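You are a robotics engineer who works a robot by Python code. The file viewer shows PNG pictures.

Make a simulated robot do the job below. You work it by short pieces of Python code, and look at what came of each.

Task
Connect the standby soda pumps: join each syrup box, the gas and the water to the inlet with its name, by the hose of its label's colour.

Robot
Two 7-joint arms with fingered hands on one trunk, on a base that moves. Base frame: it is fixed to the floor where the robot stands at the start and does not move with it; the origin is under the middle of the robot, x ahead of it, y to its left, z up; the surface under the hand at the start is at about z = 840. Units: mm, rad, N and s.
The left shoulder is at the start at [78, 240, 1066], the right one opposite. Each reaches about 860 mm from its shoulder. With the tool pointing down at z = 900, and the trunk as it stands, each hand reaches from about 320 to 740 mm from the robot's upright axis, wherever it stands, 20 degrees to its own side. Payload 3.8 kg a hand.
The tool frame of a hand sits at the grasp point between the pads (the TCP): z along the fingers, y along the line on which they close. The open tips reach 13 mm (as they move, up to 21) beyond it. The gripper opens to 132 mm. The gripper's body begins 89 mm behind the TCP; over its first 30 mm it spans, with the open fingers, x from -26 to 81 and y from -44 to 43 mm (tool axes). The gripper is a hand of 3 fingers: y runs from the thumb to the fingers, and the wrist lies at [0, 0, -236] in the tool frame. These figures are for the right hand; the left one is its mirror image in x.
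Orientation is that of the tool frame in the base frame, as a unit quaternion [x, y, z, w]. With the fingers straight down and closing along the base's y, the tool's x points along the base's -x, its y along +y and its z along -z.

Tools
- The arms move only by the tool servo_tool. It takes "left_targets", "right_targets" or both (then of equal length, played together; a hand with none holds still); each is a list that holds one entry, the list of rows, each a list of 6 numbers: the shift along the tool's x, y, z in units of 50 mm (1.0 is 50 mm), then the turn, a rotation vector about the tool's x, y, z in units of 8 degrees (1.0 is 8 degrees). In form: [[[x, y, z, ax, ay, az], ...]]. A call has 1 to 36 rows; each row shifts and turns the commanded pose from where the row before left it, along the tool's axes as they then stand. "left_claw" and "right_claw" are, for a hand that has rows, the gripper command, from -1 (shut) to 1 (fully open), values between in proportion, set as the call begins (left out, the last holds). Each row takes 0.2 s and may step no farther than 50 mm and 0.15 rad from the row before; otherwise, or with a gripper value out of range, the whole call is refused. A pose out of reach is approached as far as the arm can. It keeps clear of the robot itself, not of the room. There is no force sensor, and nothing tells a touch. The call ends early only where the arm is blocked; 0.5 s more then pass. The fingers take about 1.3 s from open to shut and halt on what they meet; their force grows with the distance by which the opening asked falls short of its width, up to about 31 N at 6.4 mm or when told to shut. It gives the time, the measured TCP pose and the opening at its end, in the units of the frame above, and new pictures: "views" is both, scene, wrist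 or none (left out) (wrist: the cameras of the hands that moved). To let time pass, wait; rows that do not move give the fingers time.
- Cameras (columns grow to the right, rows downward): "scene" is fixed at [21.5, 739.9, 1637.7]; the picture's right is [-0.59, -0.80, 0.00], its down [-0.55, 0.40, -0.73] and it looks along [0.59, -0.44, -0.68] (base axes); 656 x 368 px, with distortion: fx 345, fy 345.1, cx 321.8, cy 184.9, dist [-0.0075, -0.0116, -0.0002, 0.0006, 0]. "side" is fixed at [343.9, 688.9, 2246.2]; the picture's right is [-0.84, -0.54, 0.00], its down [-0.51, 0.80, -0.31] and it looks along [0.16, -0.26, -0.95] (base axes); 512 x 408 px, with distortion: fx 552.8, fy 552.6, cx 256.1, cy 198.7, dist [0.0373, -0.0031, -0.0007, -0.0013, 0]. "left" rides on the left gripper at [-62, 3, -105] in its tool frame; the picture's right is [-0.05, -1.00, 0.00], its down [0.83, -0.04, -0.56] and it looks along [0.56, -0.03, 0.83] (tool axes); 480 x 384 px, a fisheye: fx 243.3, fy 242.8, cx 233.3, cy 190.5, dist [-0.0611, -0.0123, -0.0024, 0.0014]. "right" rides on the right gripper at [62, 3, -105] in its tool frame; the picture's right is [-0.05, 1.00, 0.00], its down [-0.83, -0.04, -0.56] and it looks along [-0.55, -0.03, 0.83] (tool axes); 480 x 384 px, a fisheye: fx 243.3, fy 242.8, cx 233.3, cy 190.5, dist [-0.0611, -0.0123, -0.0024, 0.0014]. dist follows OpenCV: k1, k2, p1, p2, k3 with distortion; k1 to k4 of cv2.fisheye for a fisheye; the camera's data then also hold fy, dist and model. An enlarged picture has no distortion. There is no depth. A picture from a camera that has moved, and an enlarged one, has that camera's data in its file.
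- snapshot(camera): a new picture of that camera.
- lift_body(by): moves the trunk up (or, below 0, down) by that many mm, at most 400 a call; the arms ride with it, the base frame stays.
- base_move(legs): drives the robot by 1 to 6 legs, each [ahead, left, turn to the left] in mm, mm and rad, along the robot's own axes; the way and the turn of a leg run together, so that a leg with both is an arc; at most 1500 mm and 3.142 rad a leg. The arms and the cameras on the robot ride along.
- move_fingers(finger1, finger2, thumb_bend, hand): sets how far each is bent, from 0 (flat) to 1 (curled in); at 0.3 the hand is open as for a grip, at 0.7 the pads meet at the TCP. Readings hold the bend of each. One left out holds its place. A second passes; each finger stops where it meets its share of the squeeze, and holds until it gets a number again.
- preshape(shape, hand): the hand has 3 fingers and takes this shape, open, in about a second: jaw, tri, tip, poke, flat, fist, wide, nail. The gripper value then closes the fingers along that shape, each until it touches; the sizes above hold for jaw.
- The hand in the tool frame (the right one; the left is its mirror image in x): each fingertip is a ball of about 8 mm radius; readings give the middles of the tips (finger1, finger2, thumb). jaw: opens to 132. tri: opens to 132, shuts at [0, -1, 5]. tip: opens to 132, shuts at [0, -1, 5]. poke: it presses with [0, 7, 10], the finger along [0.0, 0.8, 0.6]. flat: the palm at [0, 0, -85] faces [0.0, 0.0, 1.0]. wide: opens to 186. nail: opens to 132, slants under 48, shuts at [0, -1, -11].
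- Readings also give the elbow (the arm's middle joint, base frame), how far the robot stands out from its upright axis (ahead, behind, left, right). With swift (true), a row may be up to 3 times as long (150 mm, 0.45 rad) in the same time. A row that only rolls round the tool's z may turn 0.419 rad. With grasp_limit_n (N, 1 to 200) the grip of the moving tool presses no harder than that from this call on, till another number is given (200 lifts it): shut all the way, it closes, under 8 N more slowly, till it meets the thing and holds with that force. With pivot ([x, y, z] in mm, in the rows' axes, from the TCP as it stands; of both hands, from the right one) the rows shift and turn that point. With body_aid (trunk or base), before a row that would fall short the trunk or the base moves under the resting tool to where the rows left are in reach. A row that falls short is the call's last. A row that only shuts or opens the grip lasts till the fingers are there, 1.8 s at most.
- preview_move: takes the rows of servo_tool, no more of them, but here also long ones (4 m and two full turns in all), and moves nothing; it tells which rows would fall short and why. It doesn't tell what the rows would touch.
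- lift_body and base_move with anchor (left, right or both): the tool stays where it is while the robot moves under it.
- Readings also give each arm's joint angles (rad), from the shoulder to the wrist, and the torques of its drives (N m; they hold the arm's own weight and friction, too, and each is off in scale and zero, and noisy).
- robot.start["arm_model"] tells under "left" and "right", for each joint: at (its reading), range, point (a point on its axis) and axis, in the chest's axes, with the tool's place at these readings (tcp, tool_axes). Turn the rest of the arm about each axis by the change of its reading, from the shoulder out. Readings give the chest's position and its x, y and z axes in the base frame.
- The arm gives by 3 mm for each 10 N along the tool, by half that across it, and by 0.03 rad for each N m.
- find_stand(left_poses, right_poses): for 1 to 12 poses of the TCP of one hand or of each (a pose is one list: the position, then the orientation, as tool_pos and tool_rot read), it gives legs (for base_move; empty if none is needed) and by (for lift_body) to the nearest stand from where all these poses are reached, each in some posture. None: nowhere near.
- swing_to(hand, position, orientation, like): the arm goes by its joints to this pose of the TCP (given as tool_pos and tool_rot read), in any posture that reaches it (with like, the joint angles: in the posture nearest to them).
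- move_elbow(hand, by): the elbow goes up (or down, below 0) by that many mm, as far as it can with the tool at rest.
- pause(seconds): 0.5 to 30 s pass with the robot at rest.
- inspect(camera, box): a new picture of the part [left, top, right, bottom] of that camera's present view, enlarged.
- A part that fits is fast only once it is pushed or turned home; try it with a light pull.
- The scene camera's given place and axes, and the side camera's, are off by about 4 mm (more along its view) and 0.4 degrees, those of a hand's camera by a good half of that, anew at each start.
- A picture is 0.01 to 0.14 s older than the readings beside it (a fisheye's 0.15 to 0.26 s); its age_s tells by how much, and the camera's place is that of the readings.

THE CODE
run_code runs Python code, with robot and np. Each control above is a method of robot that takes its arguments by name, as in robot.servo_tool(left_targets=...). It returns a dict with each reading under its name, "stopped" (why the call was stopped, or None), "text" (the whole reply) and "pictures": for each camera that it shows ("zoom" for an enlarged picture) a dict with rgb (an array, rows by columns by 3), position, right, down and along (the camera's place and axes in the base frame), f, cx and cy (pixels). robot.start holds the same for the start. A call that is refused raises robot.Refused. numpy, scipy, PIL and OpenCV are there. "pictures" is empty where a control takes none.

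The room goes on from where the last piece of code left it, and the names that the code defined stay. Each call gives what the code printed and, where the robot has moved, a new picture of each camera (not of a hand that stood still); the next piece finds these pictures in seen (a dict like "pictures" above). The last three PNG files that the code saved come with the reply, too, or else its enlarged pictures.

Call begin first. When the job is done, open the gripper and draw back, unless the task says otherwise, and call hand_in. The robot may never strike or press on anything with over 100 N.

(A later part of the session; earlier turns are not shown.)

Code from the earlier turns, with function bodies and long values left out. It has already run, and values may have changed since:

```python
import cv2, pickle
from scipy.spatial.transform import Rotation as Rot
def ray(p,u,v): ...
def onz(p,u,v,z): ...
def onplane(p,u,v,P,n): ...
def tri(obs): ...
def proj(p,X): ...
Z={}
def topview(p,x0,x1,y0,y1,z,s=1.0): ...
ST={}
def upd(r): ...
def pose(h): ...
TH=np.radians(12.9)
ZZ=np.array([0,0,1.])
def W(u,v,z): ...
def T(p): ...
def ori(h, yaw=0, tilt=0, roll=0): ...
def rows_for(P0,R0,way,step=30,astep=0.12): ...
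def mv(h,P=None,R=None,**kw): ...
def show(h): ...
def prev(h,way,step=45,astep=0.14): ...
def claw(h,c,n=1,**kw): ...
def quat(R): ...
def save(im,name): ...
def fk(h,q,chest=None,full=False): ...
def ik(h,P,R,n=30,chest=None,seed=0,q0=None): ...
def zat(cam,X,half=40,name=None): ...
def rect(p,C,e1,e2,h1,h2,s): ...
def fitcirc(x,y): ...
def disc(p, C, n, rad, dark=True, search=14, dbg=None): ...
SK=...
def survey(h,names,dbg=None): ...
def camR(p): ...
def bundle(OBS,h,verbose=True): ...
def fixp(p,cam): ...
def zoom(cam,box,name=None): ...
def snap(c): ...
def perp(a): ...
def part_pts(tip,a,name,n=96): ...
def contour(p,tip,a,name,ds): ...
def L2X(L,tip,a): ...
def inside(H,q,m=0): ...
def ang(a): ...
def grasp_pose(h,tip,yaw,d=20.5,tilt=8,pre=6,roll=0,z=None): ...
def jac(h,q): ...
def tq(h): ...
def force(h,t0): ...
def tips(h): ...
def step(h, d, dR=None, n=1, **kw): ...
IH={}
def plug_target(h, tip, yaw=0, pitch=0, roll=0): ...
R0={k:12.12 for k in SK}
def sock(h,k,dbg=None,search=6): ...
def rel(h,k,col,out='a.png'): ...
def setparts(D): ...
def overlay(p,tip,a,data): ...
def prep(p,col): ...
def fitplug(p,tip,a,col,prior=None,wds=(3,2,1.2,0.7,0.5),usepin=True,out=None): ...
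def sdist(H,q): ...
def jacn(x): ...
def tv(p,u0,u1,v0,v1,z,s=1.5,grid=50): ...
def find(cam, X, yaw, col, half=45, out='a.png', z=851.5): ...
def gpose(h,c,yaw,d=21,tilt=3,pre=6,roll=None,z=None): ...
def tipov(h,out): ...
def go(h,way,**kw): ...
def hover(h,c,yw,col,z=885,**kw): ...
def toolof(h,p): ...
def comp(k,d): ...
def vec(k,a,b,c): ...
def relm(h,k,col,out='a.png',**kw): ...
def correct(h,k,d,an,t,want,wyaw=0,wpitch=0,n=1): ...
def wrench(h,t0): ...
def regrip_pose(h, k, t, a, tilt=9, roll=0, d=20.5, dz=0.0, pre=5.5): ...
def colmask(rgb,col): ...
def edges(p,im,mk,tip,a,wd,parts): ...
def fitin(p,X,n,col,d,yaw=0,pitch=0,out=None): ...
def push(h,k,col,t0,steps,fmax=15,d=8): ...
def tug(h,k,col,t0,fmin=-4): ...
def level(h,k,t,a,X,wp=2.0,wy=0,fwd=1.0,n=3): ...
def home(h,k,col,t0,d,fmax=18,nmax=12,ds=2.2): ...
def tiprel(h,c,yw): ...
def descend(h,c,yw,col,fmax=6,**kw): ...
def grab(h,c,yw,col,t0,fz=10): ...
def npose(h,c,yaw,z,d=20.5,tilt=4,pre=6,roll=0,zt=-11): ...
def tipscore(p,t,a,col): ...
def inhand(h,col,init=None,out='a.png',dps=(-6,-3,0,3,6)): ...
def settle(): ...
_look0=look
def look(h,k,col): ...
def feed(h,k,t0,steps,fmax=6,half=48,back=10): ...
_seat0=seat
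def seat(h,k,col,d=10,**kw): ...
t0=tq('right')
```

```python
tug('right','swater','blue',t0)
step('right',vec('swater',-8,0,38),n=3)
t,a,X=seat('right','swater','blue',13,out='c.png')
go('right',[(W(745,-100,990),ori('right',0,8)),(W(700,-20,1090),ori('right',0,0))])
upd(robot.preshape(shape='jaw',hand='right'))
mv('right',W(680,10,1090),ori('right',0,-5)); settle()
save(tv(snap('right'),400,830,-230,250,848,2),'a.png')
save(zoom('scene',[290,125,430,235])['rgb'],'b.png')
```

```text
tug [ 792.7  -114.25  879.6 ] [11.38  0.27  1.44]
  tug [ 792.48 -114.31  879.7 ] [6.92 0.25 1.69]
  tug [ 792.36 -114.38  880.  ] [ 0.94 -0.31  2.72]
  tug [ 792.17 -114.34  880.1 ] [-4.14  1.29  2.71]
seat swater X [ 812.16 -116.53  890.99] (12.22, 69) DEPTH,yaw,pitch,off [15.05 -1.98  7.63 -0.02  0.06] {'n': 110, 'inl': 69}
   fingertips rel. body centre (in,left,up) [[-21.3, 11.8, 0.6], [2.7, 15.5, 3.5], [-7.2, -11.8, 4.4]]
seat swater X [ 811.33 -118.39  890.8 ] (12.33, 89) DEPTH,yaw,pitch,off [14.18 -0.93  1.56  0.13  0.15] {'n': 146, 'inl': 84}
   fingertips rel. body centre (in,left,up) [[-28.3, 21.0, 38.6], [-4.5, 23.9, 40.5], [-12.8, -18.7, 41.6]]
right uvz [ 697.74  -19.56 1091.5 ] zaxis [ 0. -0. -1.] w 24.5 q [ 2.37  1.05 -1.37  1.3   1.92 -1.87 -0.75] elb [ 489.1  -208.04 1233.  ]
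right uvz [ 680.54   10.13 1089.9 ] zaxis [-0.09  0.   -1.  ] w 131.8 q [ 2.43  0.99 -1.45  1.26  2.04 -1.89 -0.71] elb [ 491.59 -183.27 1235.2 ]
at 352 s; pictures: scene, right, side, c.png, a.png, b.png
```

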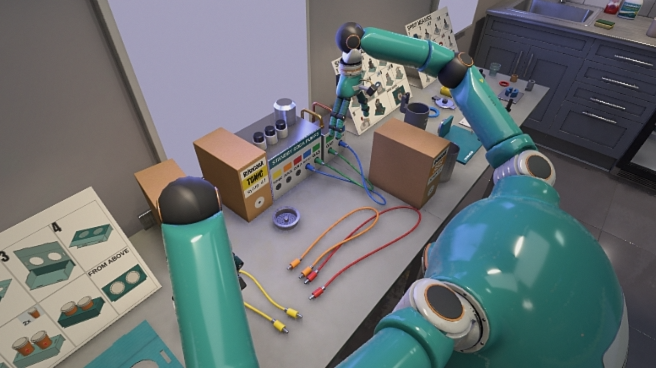

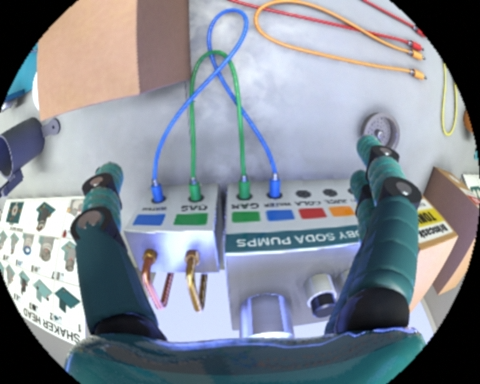

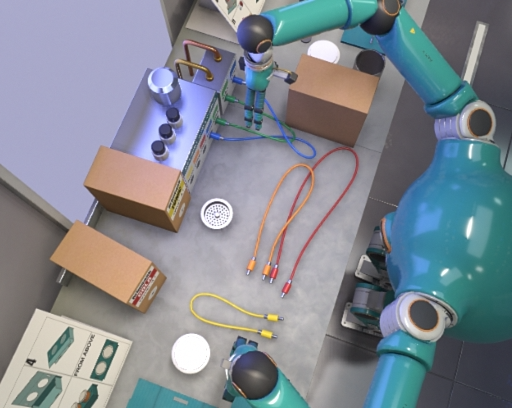

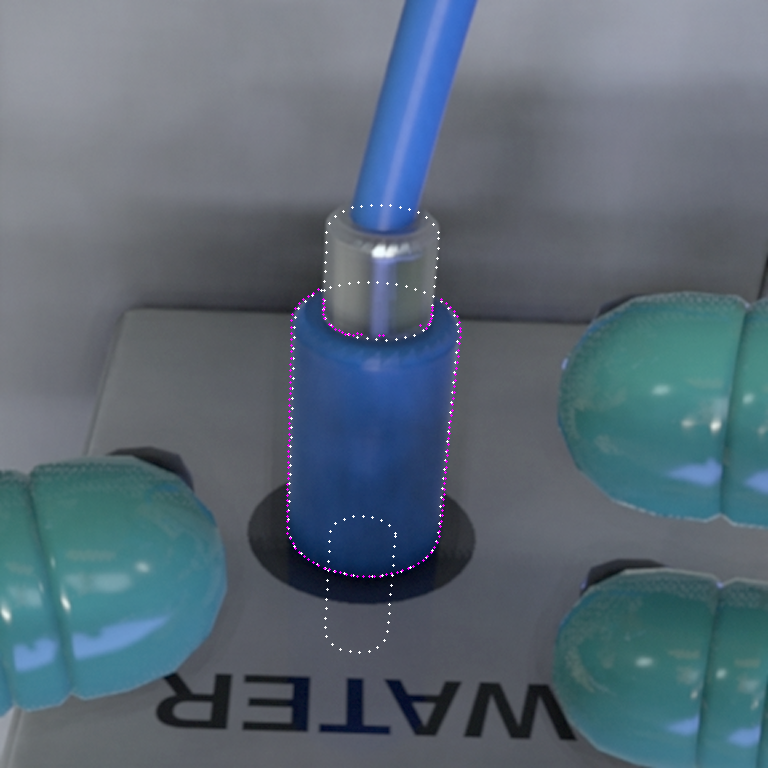

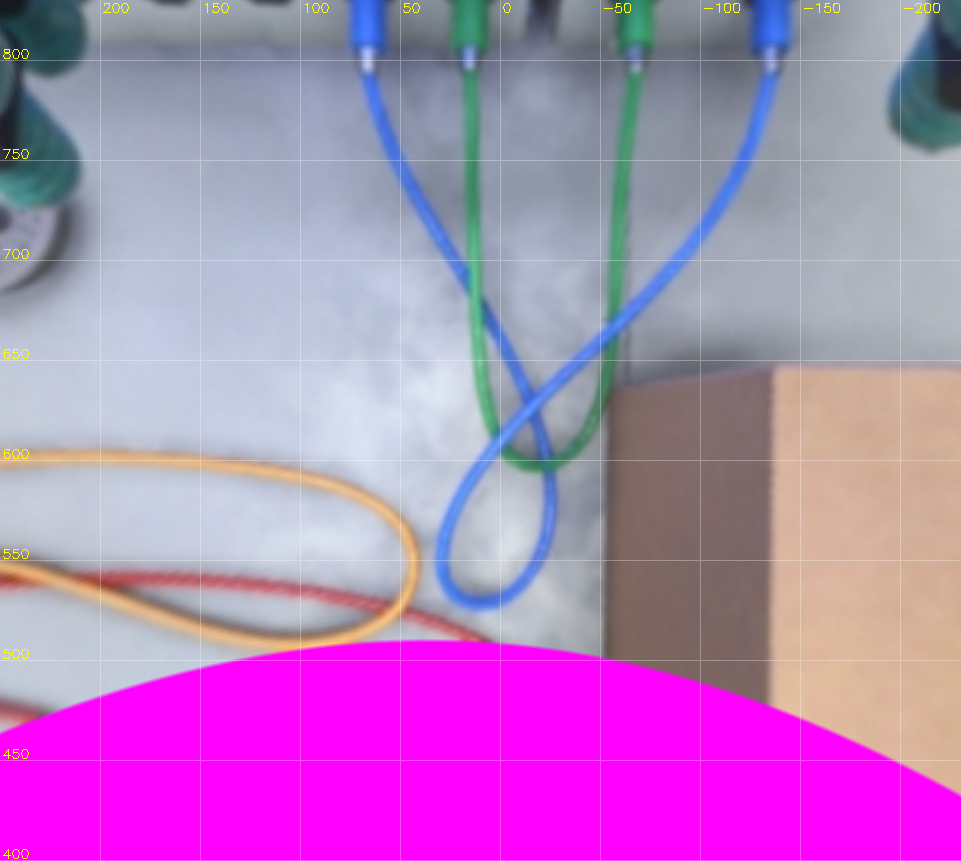

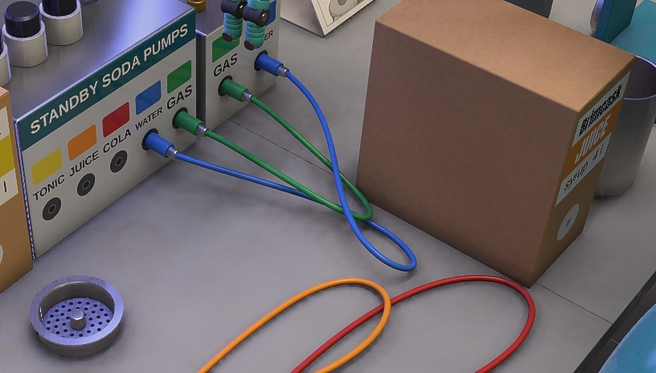

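```python
go('right',[(W(600,-70,1100),ori('right',0,0)),(W(532,-104,1090),ori('right',0,0))])
t0=tq('right')
mv('right',W(532,-104,1018),ori('right',0,0),step=12); print(force('right',t0))
t0=tq('right')
claw('right',-1,3); print(ST['right_gripper_width'],ST['right_fingertips'],force('right',t0))
P_start=pose('right')[0]
for i in range(3):
    step('right',[0,0,3]); print(T(pose('right')[0]),force('right',t0))
for d_,n in [((20,0,0),4),((40,0,0),7)]:
    step('right',W(*d_),n=n); F=force('right',t0); print(T(pose('right')[0]-P_start),F,ST['right_gripper_width'])
    if abs(F[0])>25: break
save(zoom('scene',[290,100,450,230])['rgb'],'a.png')
```

```text
right uvz [ 531.71 -103.52 1089.5 ] zaxis [ 0. -0. -1.] w 131.8 q [ 2.48  1.59 -1.37  2.    2.15 -1.86 -0.54] elb [ 365.74 -332.75 1223.9 ]
right uvz [ 530.26 -104.01 1017.9 ] zaxis [-0.  0. -1.] w 131.8 q [ 2.34  1.65 -1.4   2.15  2.06 -1.7  -0.54] elb [ 357.31 -341.8  1202.6 ]
[ 0.15 -0.59  0.29]
99.7 [[11.1, 58.9, 5.6], [-12.6, 59.5, 6.0], [-0.2, -56.0, 5.0]] [ 0.09  1.04 -0.33]
[ 530.42 -103.32 1017.8 ] [-0.66 -0.2   6.84]
[ 530.5  -103.44 1018.2 ] [ 1.45 -1.2  15.28]
[ 531.33 -103.84 1019.7 ] [ 0.63 -2.18 23.3 ]
[16.22  0.49  1.3 ] [10.31  1.14 19.35] 99.3
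[57.64 -1.4   1.3 ] [11.99  1.44 20.58] 99.3
at 362 s; pictures: scene, right, side, a.png
```

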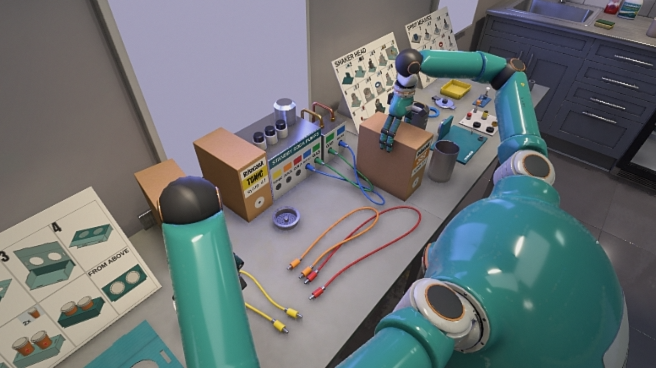

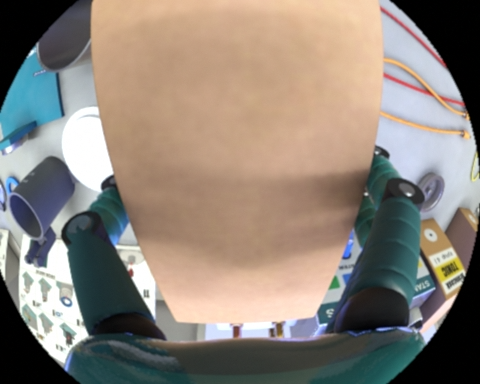

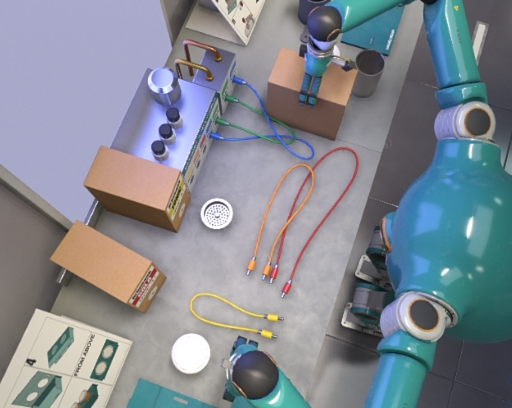

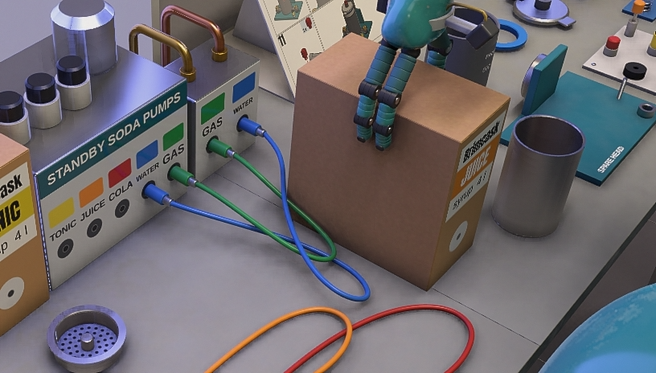

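```python
for d_,n in [((20,2,0),4),((20,2,0),4)]:
    step('right',W(*d_),n=n); F=force('right',t0); print(T(pose('right')[0]-P_start),F,ST['right_gripper_width'])
    if abs(F[0])>22: break
step('right',W(-3,0,-8),n=2); print(force('right',t0))
claw('right',1,4)
step('right',[0,0,80],n=4); settle()
save(zoom('scene',[290,100,450,230])['rgb'],'a.png')
mv('right',W(720,-40,1120),ori('right',0,-3)); settle()
save(cv2.resize(zat('right',W(770,-50,890),90)['rgb'],None,fx=1.6,fy=1.6),'b.png')
save(zoom('side',[200,40,340,160])['rgb'],'c.png')
```

```text
[76.46  1.47  1.3 ] [12.15  2.29 20.79] 99.3
[95.92  2.24  1.1 ] [12.71  0.34 24.2 ] 99.3
[6.17 1.07 7.48]
right uvz [ 718.58  -40.14 1119.6 ] zaxis [-0.05 -0.01 -1.  ] w 132.0 q [ 2.48  0.97 -1.54  1.    2.   -1.94 -0.96] elb [ 485.96 -175.62 1250.6 ]
at 371 s; pictures: scene, right, side, a.png, b.png, c.png
```

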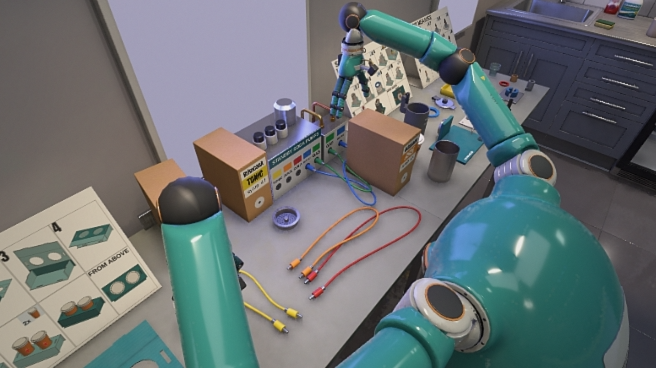

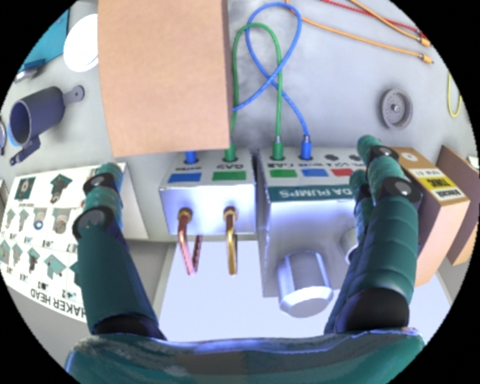

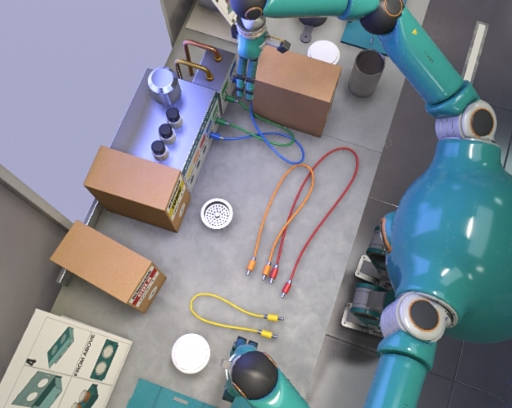

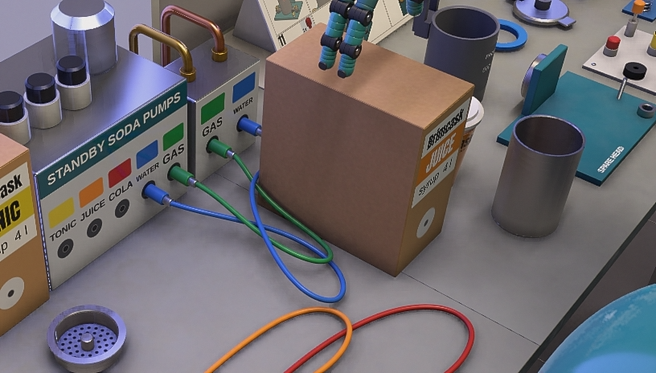

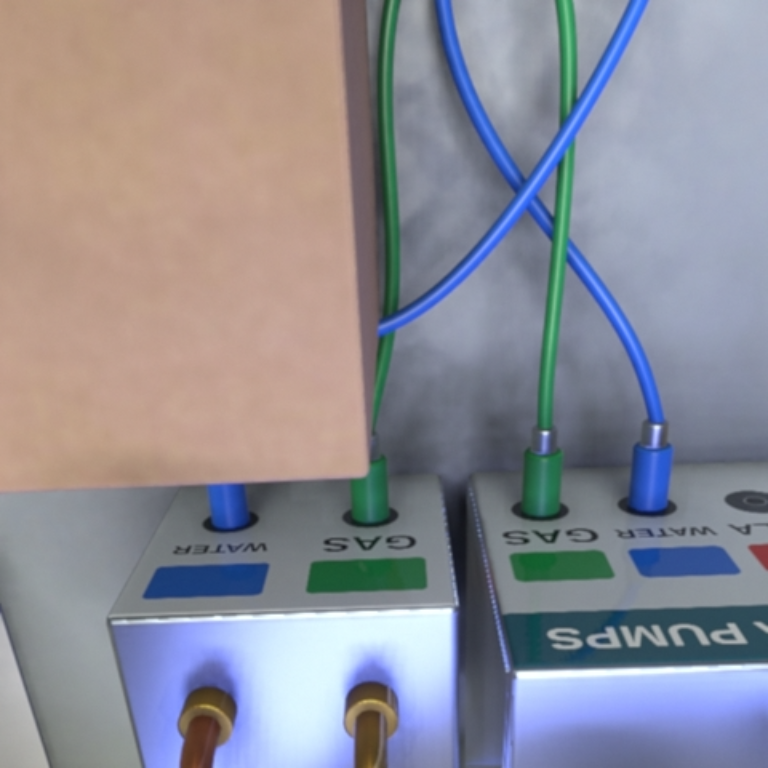

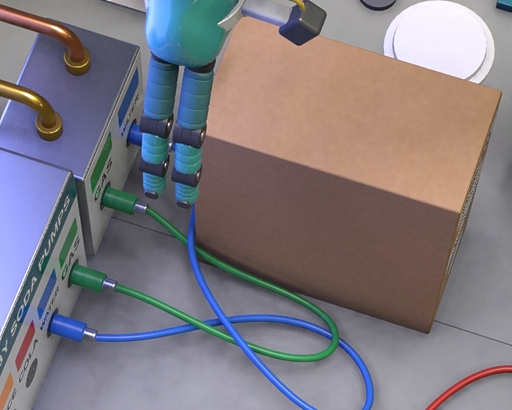

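```python
go('right',[(W(560,-90,1110),ori('right',0,0)),(W(455,-100,1090),ori('right',0,0))],claw=-0.55)
mv('right',W(457,-100,940),ori('right',0,0),step=20); settle()
SK['Bjuice']=W(530,-102,890); R0['Bjuice']=19.2
o=sock('right','Bjuice',search=10); print(T(o[0]),T(o[1]['X']),o[1]['r'],o[1]['n'])
save(tv(snap('right'),420,620,-220,20,842,3),'a.png')
mv('right',W(460,-102,890),ori('right',0,0),step=15); settle()
o=sock('right','Bjuice',search=10); print(T(o[0]),T(o[1]['X']),o[1]['r'],o[1]['n'])
t0=tq('right')
for i in range(12):
    step('right',W(3,0,0)); F=force('right',t0); print(T(pose('right')[0]),F,(tq('right')-t0)[4:6])
    if F[0]>3.5 or T(pose('right')[0])[0]>491: break
save(zoom('scene',[370,130,450,210])['rgb'],'b.png')
step('right',W(-25,0,0),n=2)
```

```text
right uvz [ 456.1   -99.95 1091.6 ] zaxis [ 0.  0. -1.] w 27.2 q [ 2.62  1.71 -1.38  2.21  2.31 -1.86 -0.41] elb [ 327.31 -350.52 1224.7 ]
right uvz [455.97 -99.61 941.4 ] zaxis [-0.01  0.   -1.  ] w 29.7 q [ 2.38  1.79 -1.6   2.51  1.96 -1.49 -0.39] elb [ 317.75 -365.36 1187.9 ]
[ 532.58 -101.94  891.66] [ 530.   -101.94  894.64] 18.837324053841346 120
right uvz [ 460.99 -100.97  889.5 ] zaxis [-0. -0. -1.] w 29.7 q [ 1.11  1.55 -0.36  2.51  1.78 -1.71 -0.29] elb [ 347.14 -373.22 1078.9 ]
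[ 531.47 -101.19  890.07] [ 530.   -101.2   891.24] 18.986394410472926 120
[ 463.69 -101.28  888.6 ] [ 0.51  0.14 -0.18] [-0.08 -0.04]
[ 467.59 -102.17  888.8 ] [ 0.15  0.16 -0.37] [-0.01 -0.04]
[ 469.85 -103.51  888.3 ] [0.18 0.15 0.17] [-0.03 -0.04]
[ 473.56 -102.1   889.1 ] [0.35 0.16 0.19] [-0.05 -0.02]
[ 475.95 -102.85  889.5 ] [0.23 0.14 0.47] [-0.04 -0.04]
[ 478.3 -103.8  889.9] [0.3  0.03 0.95] [-0.05 -0.05]
[ 481.1  -103.21  888.  ] [0.29 0.11 1.09] [-0.09 -0.06]
[ 483.53 -103.36  890.8 ] [0.26 0.19 1.09] [-0.08 -0.07]
[ 488.63 -102.58  888.8 ] [0.15 0.34 1.6 ] [-0.04 -0.02]
[ 490.07 -103.01  888.7 ] [0.2  0.31 1.7 ] [-0.05 -0.04]
[ 492.26 -104.64  889.1 ] [0.06 0.55 2.07] [-0.02 -0.01]
at 385 s; pictures: scene, right, side, a.png, b.png
```

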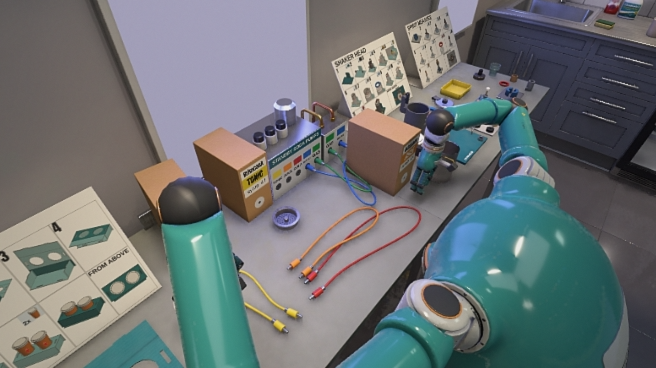

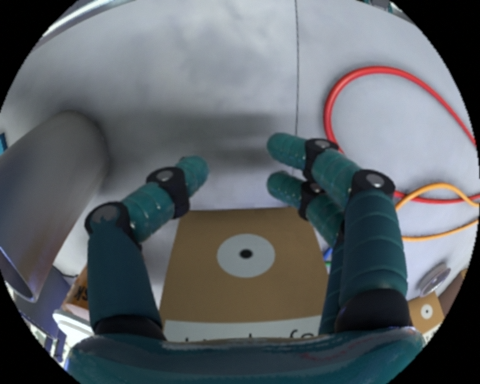

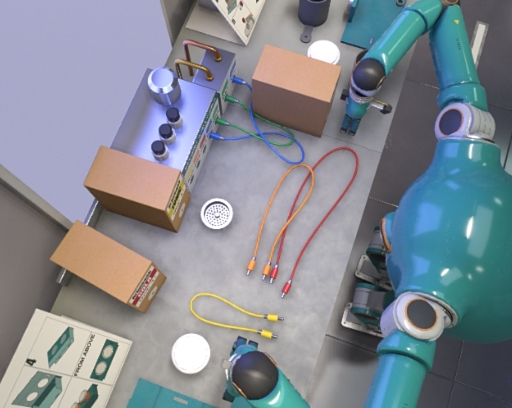

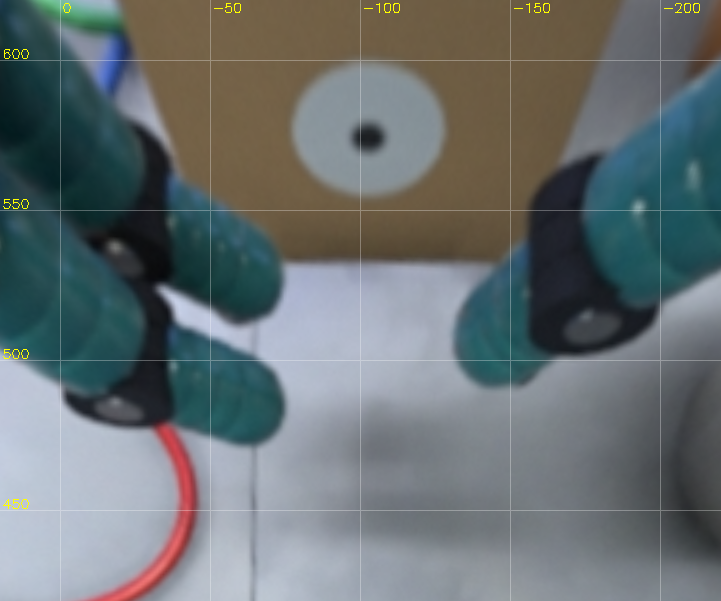

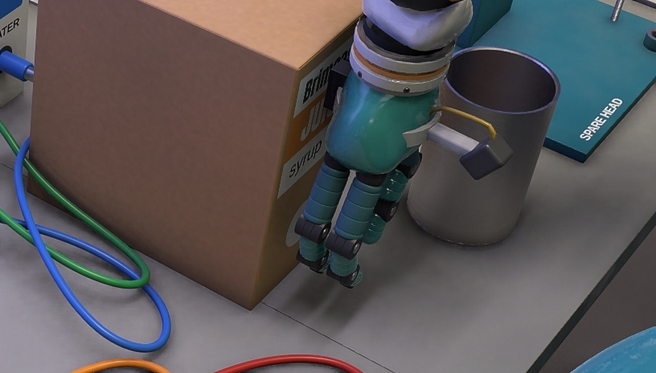

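```python
SK['Bjuice']=W(532,-101.5,890.5); R0['Bjuice']=19.25
go('right',[(W(468,-90,960),ori('right',0,0)),(W(490,20,1020),ori('right',10,3))])
r=upd(robot.base_move(legs=[[-55,10,0]])); print(r['stopped'],T([*ST['robot x, y, heading'][:2],0]))
go('right',[(W(520,150,1020),ori('right',50,3)),(W(540,320,960),ori('right',90,3))]); settle()
p=zat('right',W(545,350,850),110); save(tv(p,450,640,260,420,850,5,grid=20),'a.png')
```

```text
right uvz [ 488.19   20.02 1018.  ] zaxis [ 0.04  0.01 -1.  ] w 29.7 q [ 2.09  1.23 -0.92  2.27  2.05 -1.79 -0.13] elb [ 467.58 -269.28 1170.5 ]
None [ 82.93 173.05   0.  ]
right uvz [538.06 319.75 960.1 ] zaxis [ 0.    0.05 -1.  ] w 29.7 q [ 2.24  0.33 -1.2   1.29  1.72 -1.67 -1.67] elb [ 478.7    18.91 1147.8 ]
at 392 s; pictures: scene, right, left, side, a.png
```

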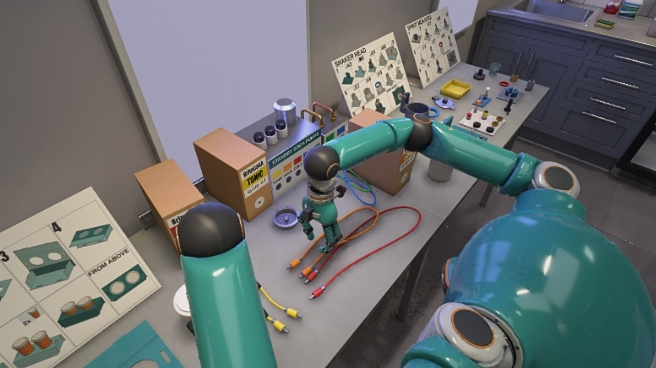

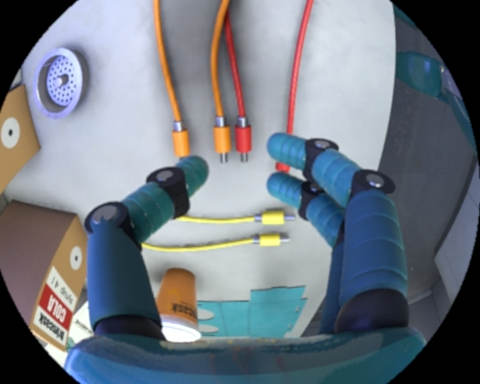

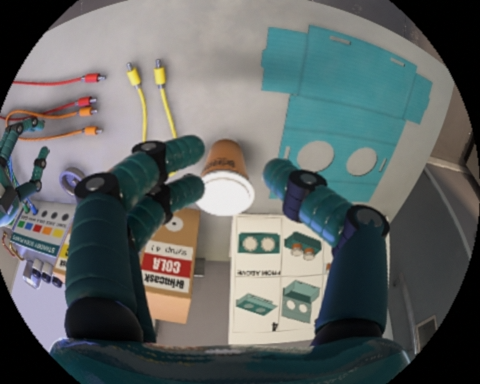

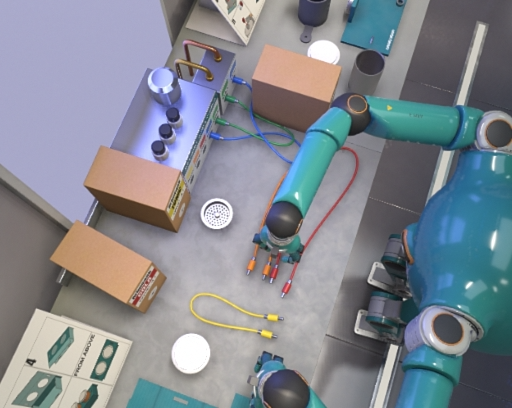

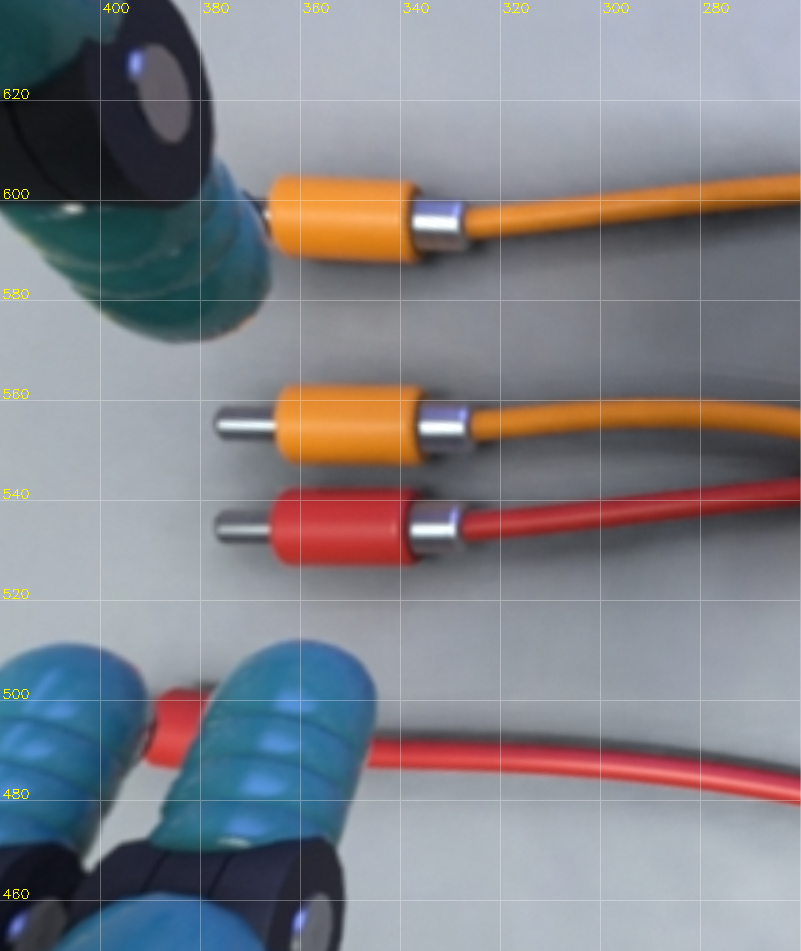

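```python
mv('right',W(520,250,1000),ori('right',90,3))
r=upd(robot.base_move(legs=[[57,87,0]])); print(r['stopped'],T([*ST['robot x, y, heading'][:2],0]))
_find0=find
def find(*a,**k): settle(); return _find0(*a,**k)
claw('right',-0.62,2)
c,yw=hover('right',W(596,352,850),89,'orange',z=895)
def shove(h,c,yw,col,dvec,dyaw=0,d=15):
    # light pinch of a lying plug, slid along the table
    P,R=gpose(h,c,yw,z=862,d=d,tilt=0,pre=0); mv(h,P,R,step=12,quiet=True); t0=tq(h)
    for i in range(7):
        step(h,[0,0,-1.5]); F=force(h,t0)
        if F[2]<-2.5: break
    print('down',T(pose(h)[0]),F)
    claw(h,-1,3,grasp_limit_n=8); print('w',ST[h+'_gripper_width'])
    step(h,np.array(dvec)+[0,0,1.5],np.radians(dyaw)*ZZ,n=max(2,int(np.linalg.norm(dvec)/8),int(abs(dyaw)/5)))
    claw(h,-0.6,3,grasp_limit_n=200); step(h,[0,0,45],n=2)
shove('right',c,yw,'orange',W(32,0,0))
c,yw=find('right',c+W(32,0,0),yw,'orange',half=55,z=850)
```

```text
right uvz [ 521.66  251.28 1001.4 ] zaxis [ 0.    0.05 -1.  ] w 29.7 q [ 2.22  0.54 -1.11  1.55  1.79 -1.75 -1.6 ] elb [ 485.31  -48.98 1161.7 ]
None [139.52 260.22   0.  ]
right uvz [596.99 344.11 894.7 ] zaxis [-0.05  0.04 -1.  ] w 24.5 q [ 2.06  0.48 -1.22  1.51  1.68 -1.63 -1.75] elb [ 550.52   39.08 1102.8 ]
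found orange centre [596.3  349.87 851.5 ] fit z 850.7 yaw,pitch [88.38  2.49] {'n': 180, 'inl': 160, 'med': 0.034}
down [595.78 348.69 856.  ] [-0.11  0.28 -2.95]
w 10.2
found orange centre [628.68 350.7  850.  ] fit z 849.7 yaw,pitch [79.95  2.97] {'n': 184, 'inl': 170, 'med': 0.029}
at 408 s; pictures: scene, right, left, side, a.png
```

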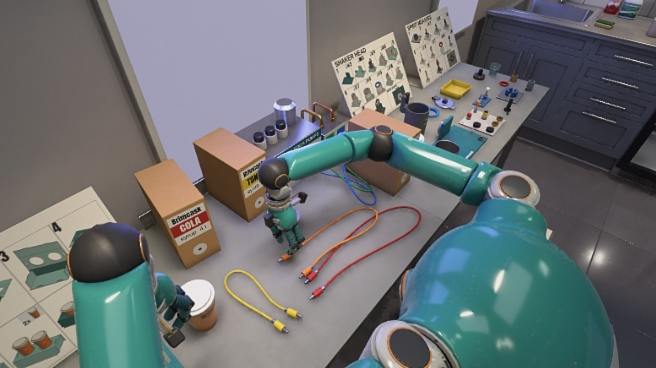

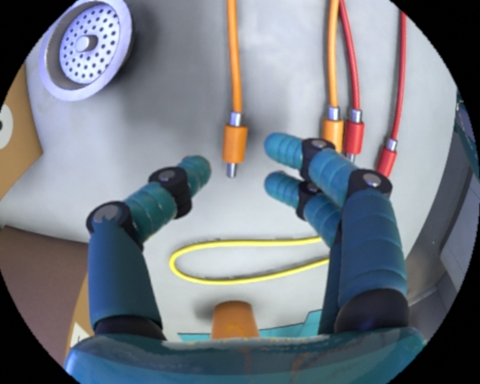

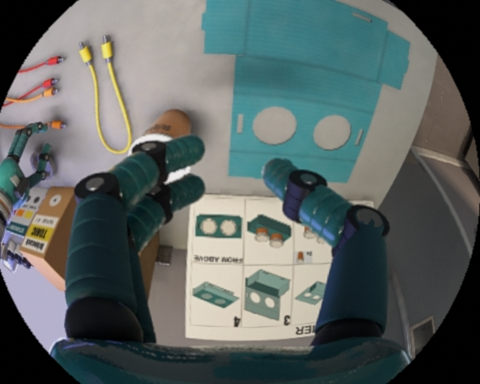

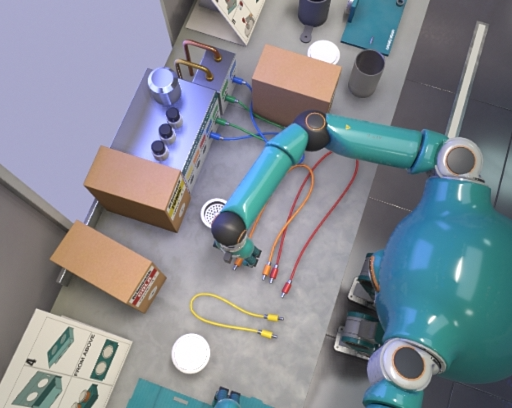

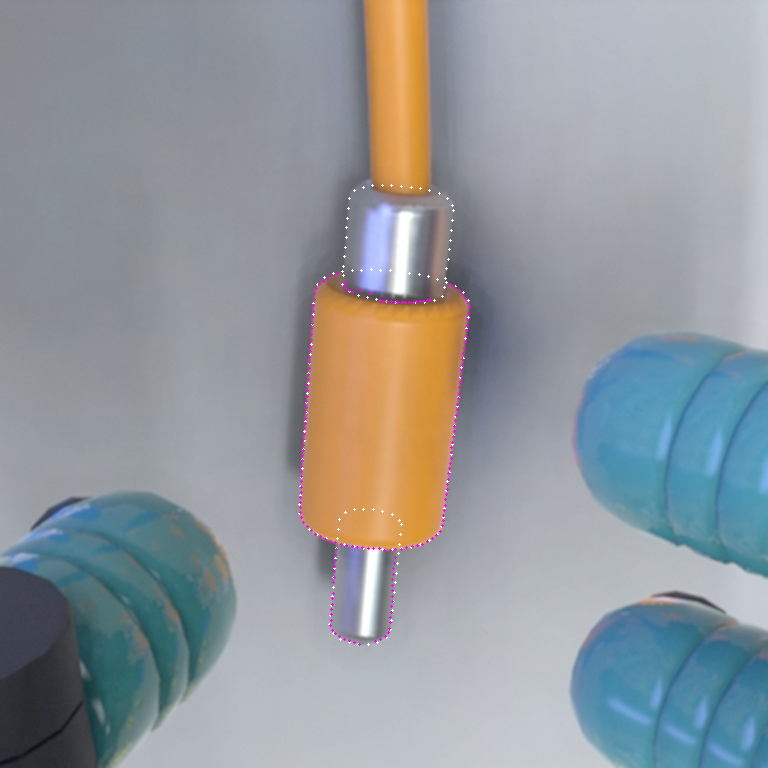

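```python
def npick(h,c,yw,col,tilt=5,d=20.3,pre=5.5,shape=True):
    if shape:
        upd(robot.preshape(shape='nail',hand=h))
    claw(h,-0.6,5,grasp_limit_n=200)
    P,R=npose(h,c,yw,880,d=d,tilt=tilt,pre=pre); mv(h,P,R,step=15,quiet=True)
    c,yw=find(h,c,yw,col,half=52,z=849.5)
    P,R=npose(h,c,yw,858,d=d,tilt=tilt,pre=pre); mv(h,P,R,step=10,quiet=True); t0=tq(h)
    c,yw=find(h,c,yw,col,half=58,z=849.5); tiprel(h,c,yw)
    P,R=npose(h,c,yw,853,d=d,tilt=tilt,pre=pre); P0,R0=toolof(h,Z['f']); step(h,P-P0,Rot.from_matrix(R@R0.T).as_rotvec())
    for i in range(8):
        step(h,[0,0,-1.3]); F=force(h,t0)
        if F[2]<-4.5: break
    print('down',T(pose(h)[0]),tips(h)[:,2],F)
    c,yw=find(h,c,yw,col,half=60,z=849.5,out='c.png'); r=tiprel(h,c,yw)
    return c,yw,t0
def ngrab(h,c,yw,col,t0):
    claw(h,-1,4,grasp_limit_n=12); print(ST[h+'_gripper_width'],ST[h+'_fingertips'],force(h,t0))
    a=Rot.from_euler('z',TH+np.radians(yw)).apply([1,0,0]); P,R=pose(h); IH[h]=(R.T@(c+27*a-P),R.T@a)
    step(h,[0,0,24],n=3); settle(); inhand(h,col); print(ST[h+'_fingertips'])
c,yw,t0=npick('right',c,yw,'orange')
ngrab('right',c,yw,'orange',t0)
```

```text
found orange centre [629.3  351.02 849.5 ] fit z 850.0 yaw,pitch [79.89  3.93] {'n': 178, 'inl': 165, 'med': 0.042}
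found orange centre [628.53 350.92 849.5 ] fit z 850.4 yaw,pitch [79.87  4.11] {'n': 180, 'inl': 154, 'med': 0.033}
tips rel. body centre (along,left,up) [[-22.9, 19.3, 9.0], [1.3, 21.4, 10.2], [-6.2, -22.5, 11.0]]
down [626.65 346.85 837.  ] [847.38 848.45 849.16] [ 0.65  0.85 -6.49]
found orange centre [629.   351.73 849.5 ] fit z 850.4 yaw,pitch [79.96  2.73] {'n': 172, 'inl': 148, 'med': 0.022}
tips rel. body centre (along,left,up) [[-21.4, 21.1, -0.8], [2.8, 23.2, 0.3], [-4.7, -20.7, 0.8]]
12.2 [[12.2, 11.8, -12.5], [-13.1, 11.6, -10.9], [0.1, -14.7, -12.8]] [ 1.21 -0.06 -3.31]
tip tool [-33.54  -6.91 -11.36] yaw,pitch tool [-7.02  0.65] | world [637.83 376.86 873.33] [78.13  4.01] {'n': 156, 'inl': 126, 'med': 0.03} w 9.7 [(114, 6.0), (116, 5.9), (149, 4.0), (147, 3.9), (75, -4.1)]
[[12.2, 11.7, -12.1], [-11.3, 11.1, -10.6], [0.1, -14.7, -12.8]]
at 422 s; pictures: scene, right, side, c.png, a.png
```

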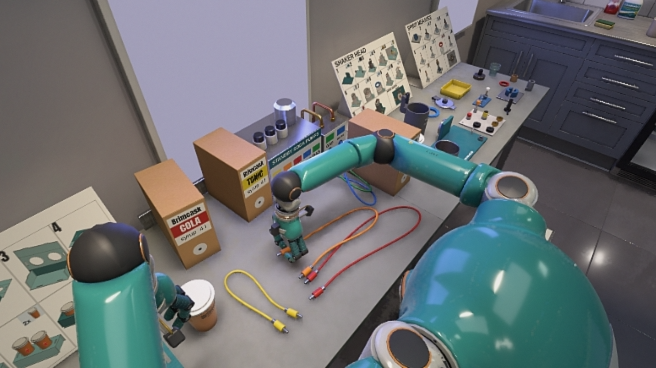

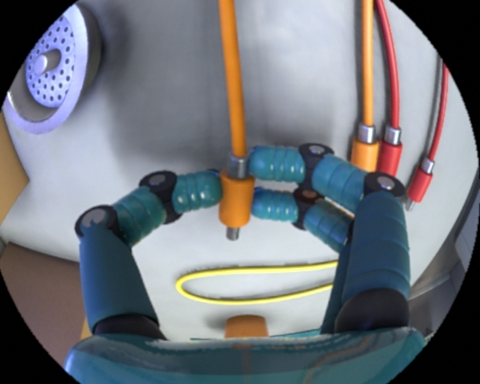

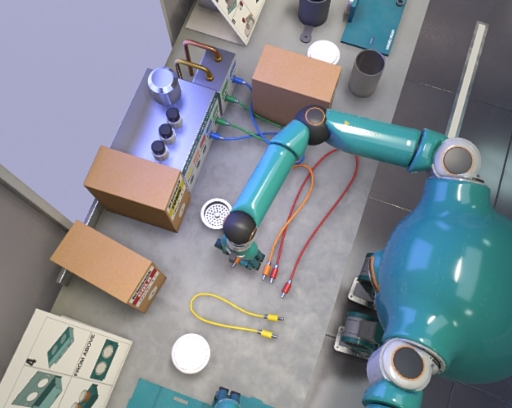

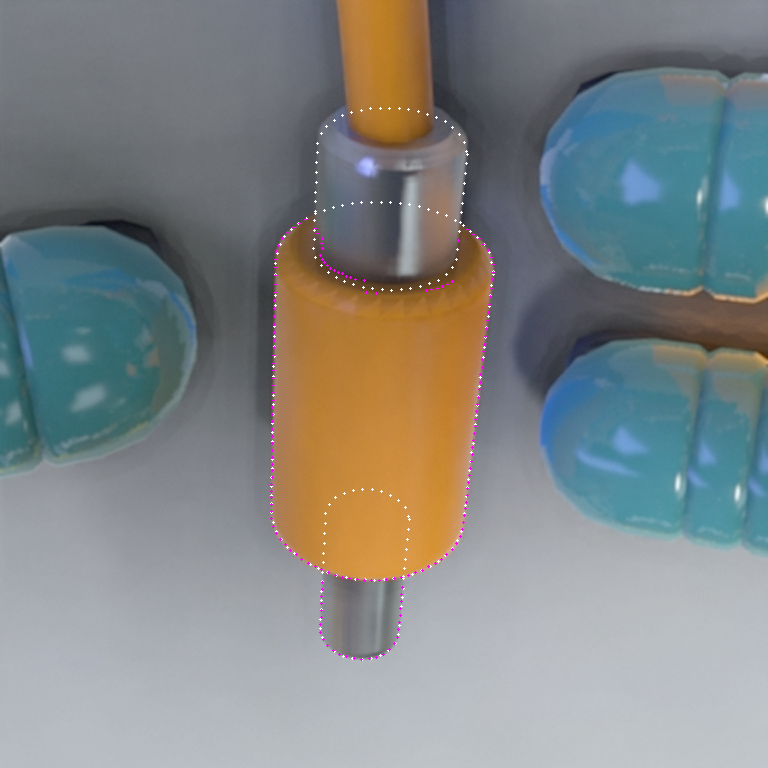

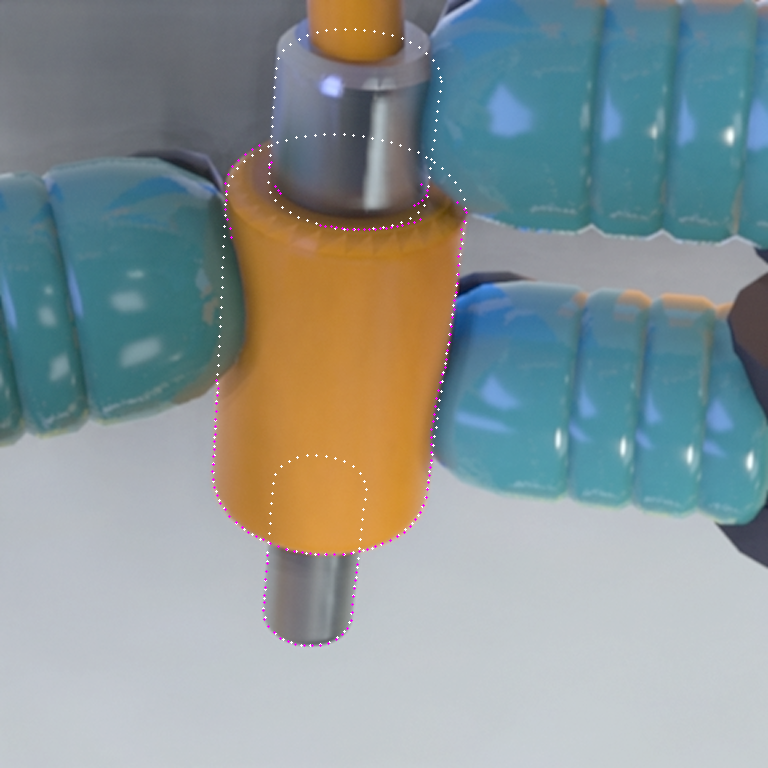

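```python
way=[plug_target('right',W(630,340,935),70),plug_target('right',W(560,190,1000),45),plug_target('right',W(510,30,1000),15),plug_target('right',W(505,-92,950),0,3),plug_target('right',SK['Bjuice']+W(-10,0,1),0,5)]
r=prev('right',way)
if 'every row' in r['text']:
    go('right',way,step=18,astep=0.1)
    t0=tq('right')
    d,an,t,X,f=look('right','Bjuice','orange')
```

```text
15 every row is in reach
right fingertips at the last pose, as now bent (base frame): [[485.0, 20.0, 887.0], [508.0, 27.0, 888.0], [506.0, -1.0, 889.0]]
right uvz [492.96 -99.36 874.9 ] zaxis [ 0.1   0.01 -1.  ] w 10.1 q [ 1.63  2.06 -1.21  2.42  1.72 -1.24 -0.91] elb [ 243.02 -282.69 1181.5 ]
tip tool [-33.27  -6.79 -10.96] yaw,pitch tool [-6.68  1.7 ] | world [ 526.02 -102.38  890.52] [0.87 3.92] {'n': 128, 'inl': 97, 'med': 0.063} w 10.1 [(70, 7.6), (94, 4.1), (94, 4.0), (94, 3.9), (76, 1.2)]
  socket Bjuice [ 533.24 -101.64  891.28] r 19.04 n 104 | tip-socket [-7.22 -0.74 -0.76] yaw,pitch [0.87 3.92]
at 430 s; pictures: scene, right, side, b.png, a.png
```

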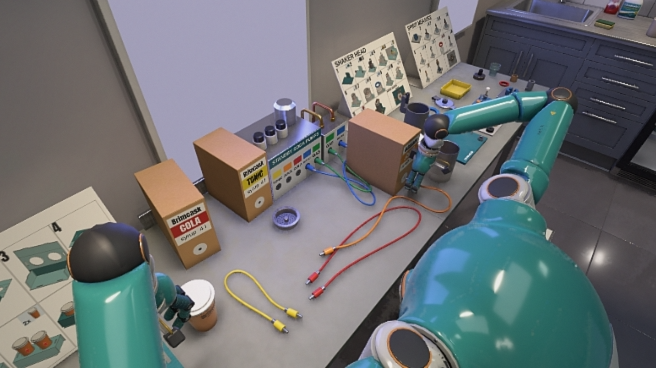

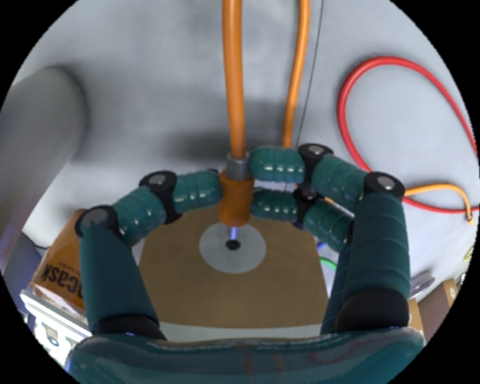

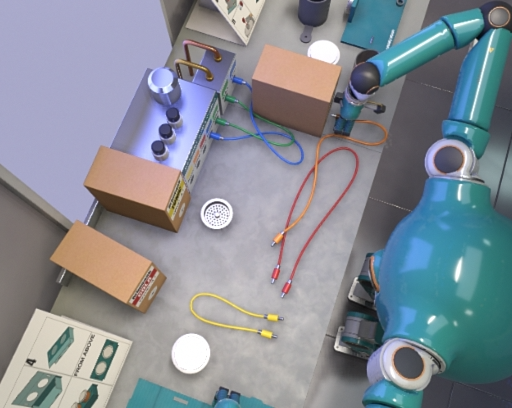

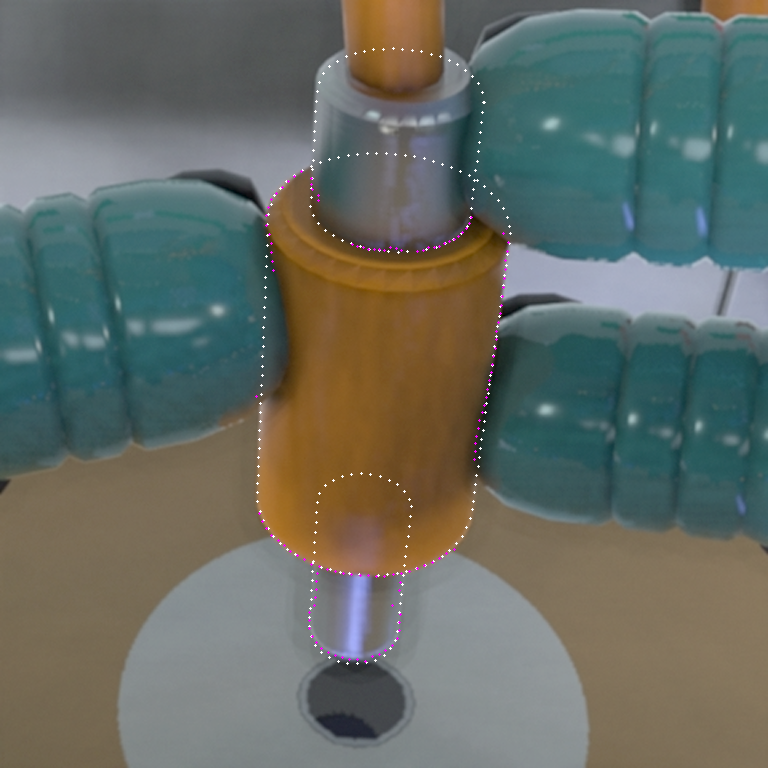

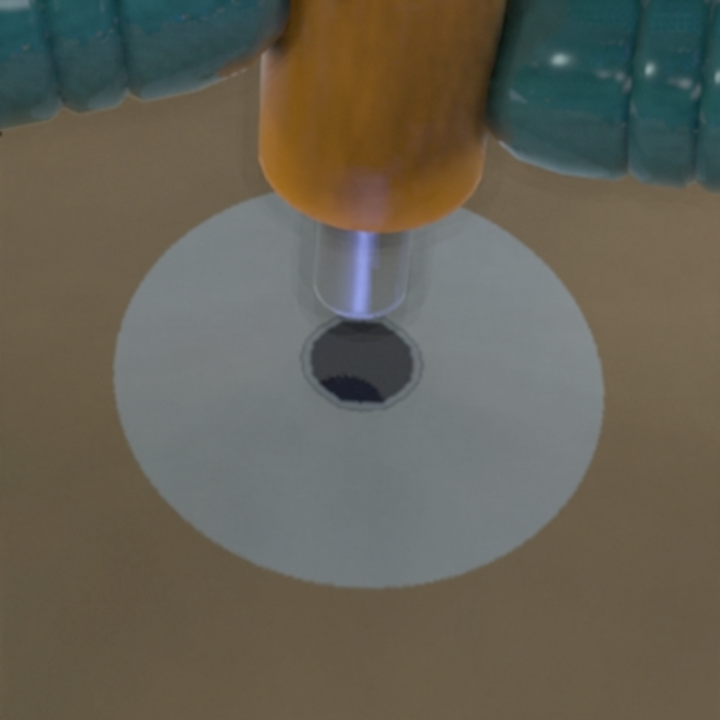

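```python
correct('right','Bjuice',d,an,t,(-3.0,0,0.3),0,4.0)
d,an,t,X,f=look('right','Bjuice','orange'); print(force('right',t0))
```

```text
tip tool [-33.02  -6.94 -11.28] yaw,pitch tool [-6.49  1.52] | world [ 529.33 -102.48  892.27] [0.05 4.16] {'n': 123, 'inl': 87, 'med': 0.049} w 9.1 [(87, 7.9), (96, 6.1), (101, 5.8), (100, 5.8), (106, 3.8)]
  socket Bjuice [ 532.78 -102.57  891.31] r 19.11 n 100 | tip-socket [-3.45  0.09  0.97] yaw,pitch [0.05 4.16]
[-0.22  0.04  0.97]
at 431 s; pictures: scene, right, side, b.png, a.png
```

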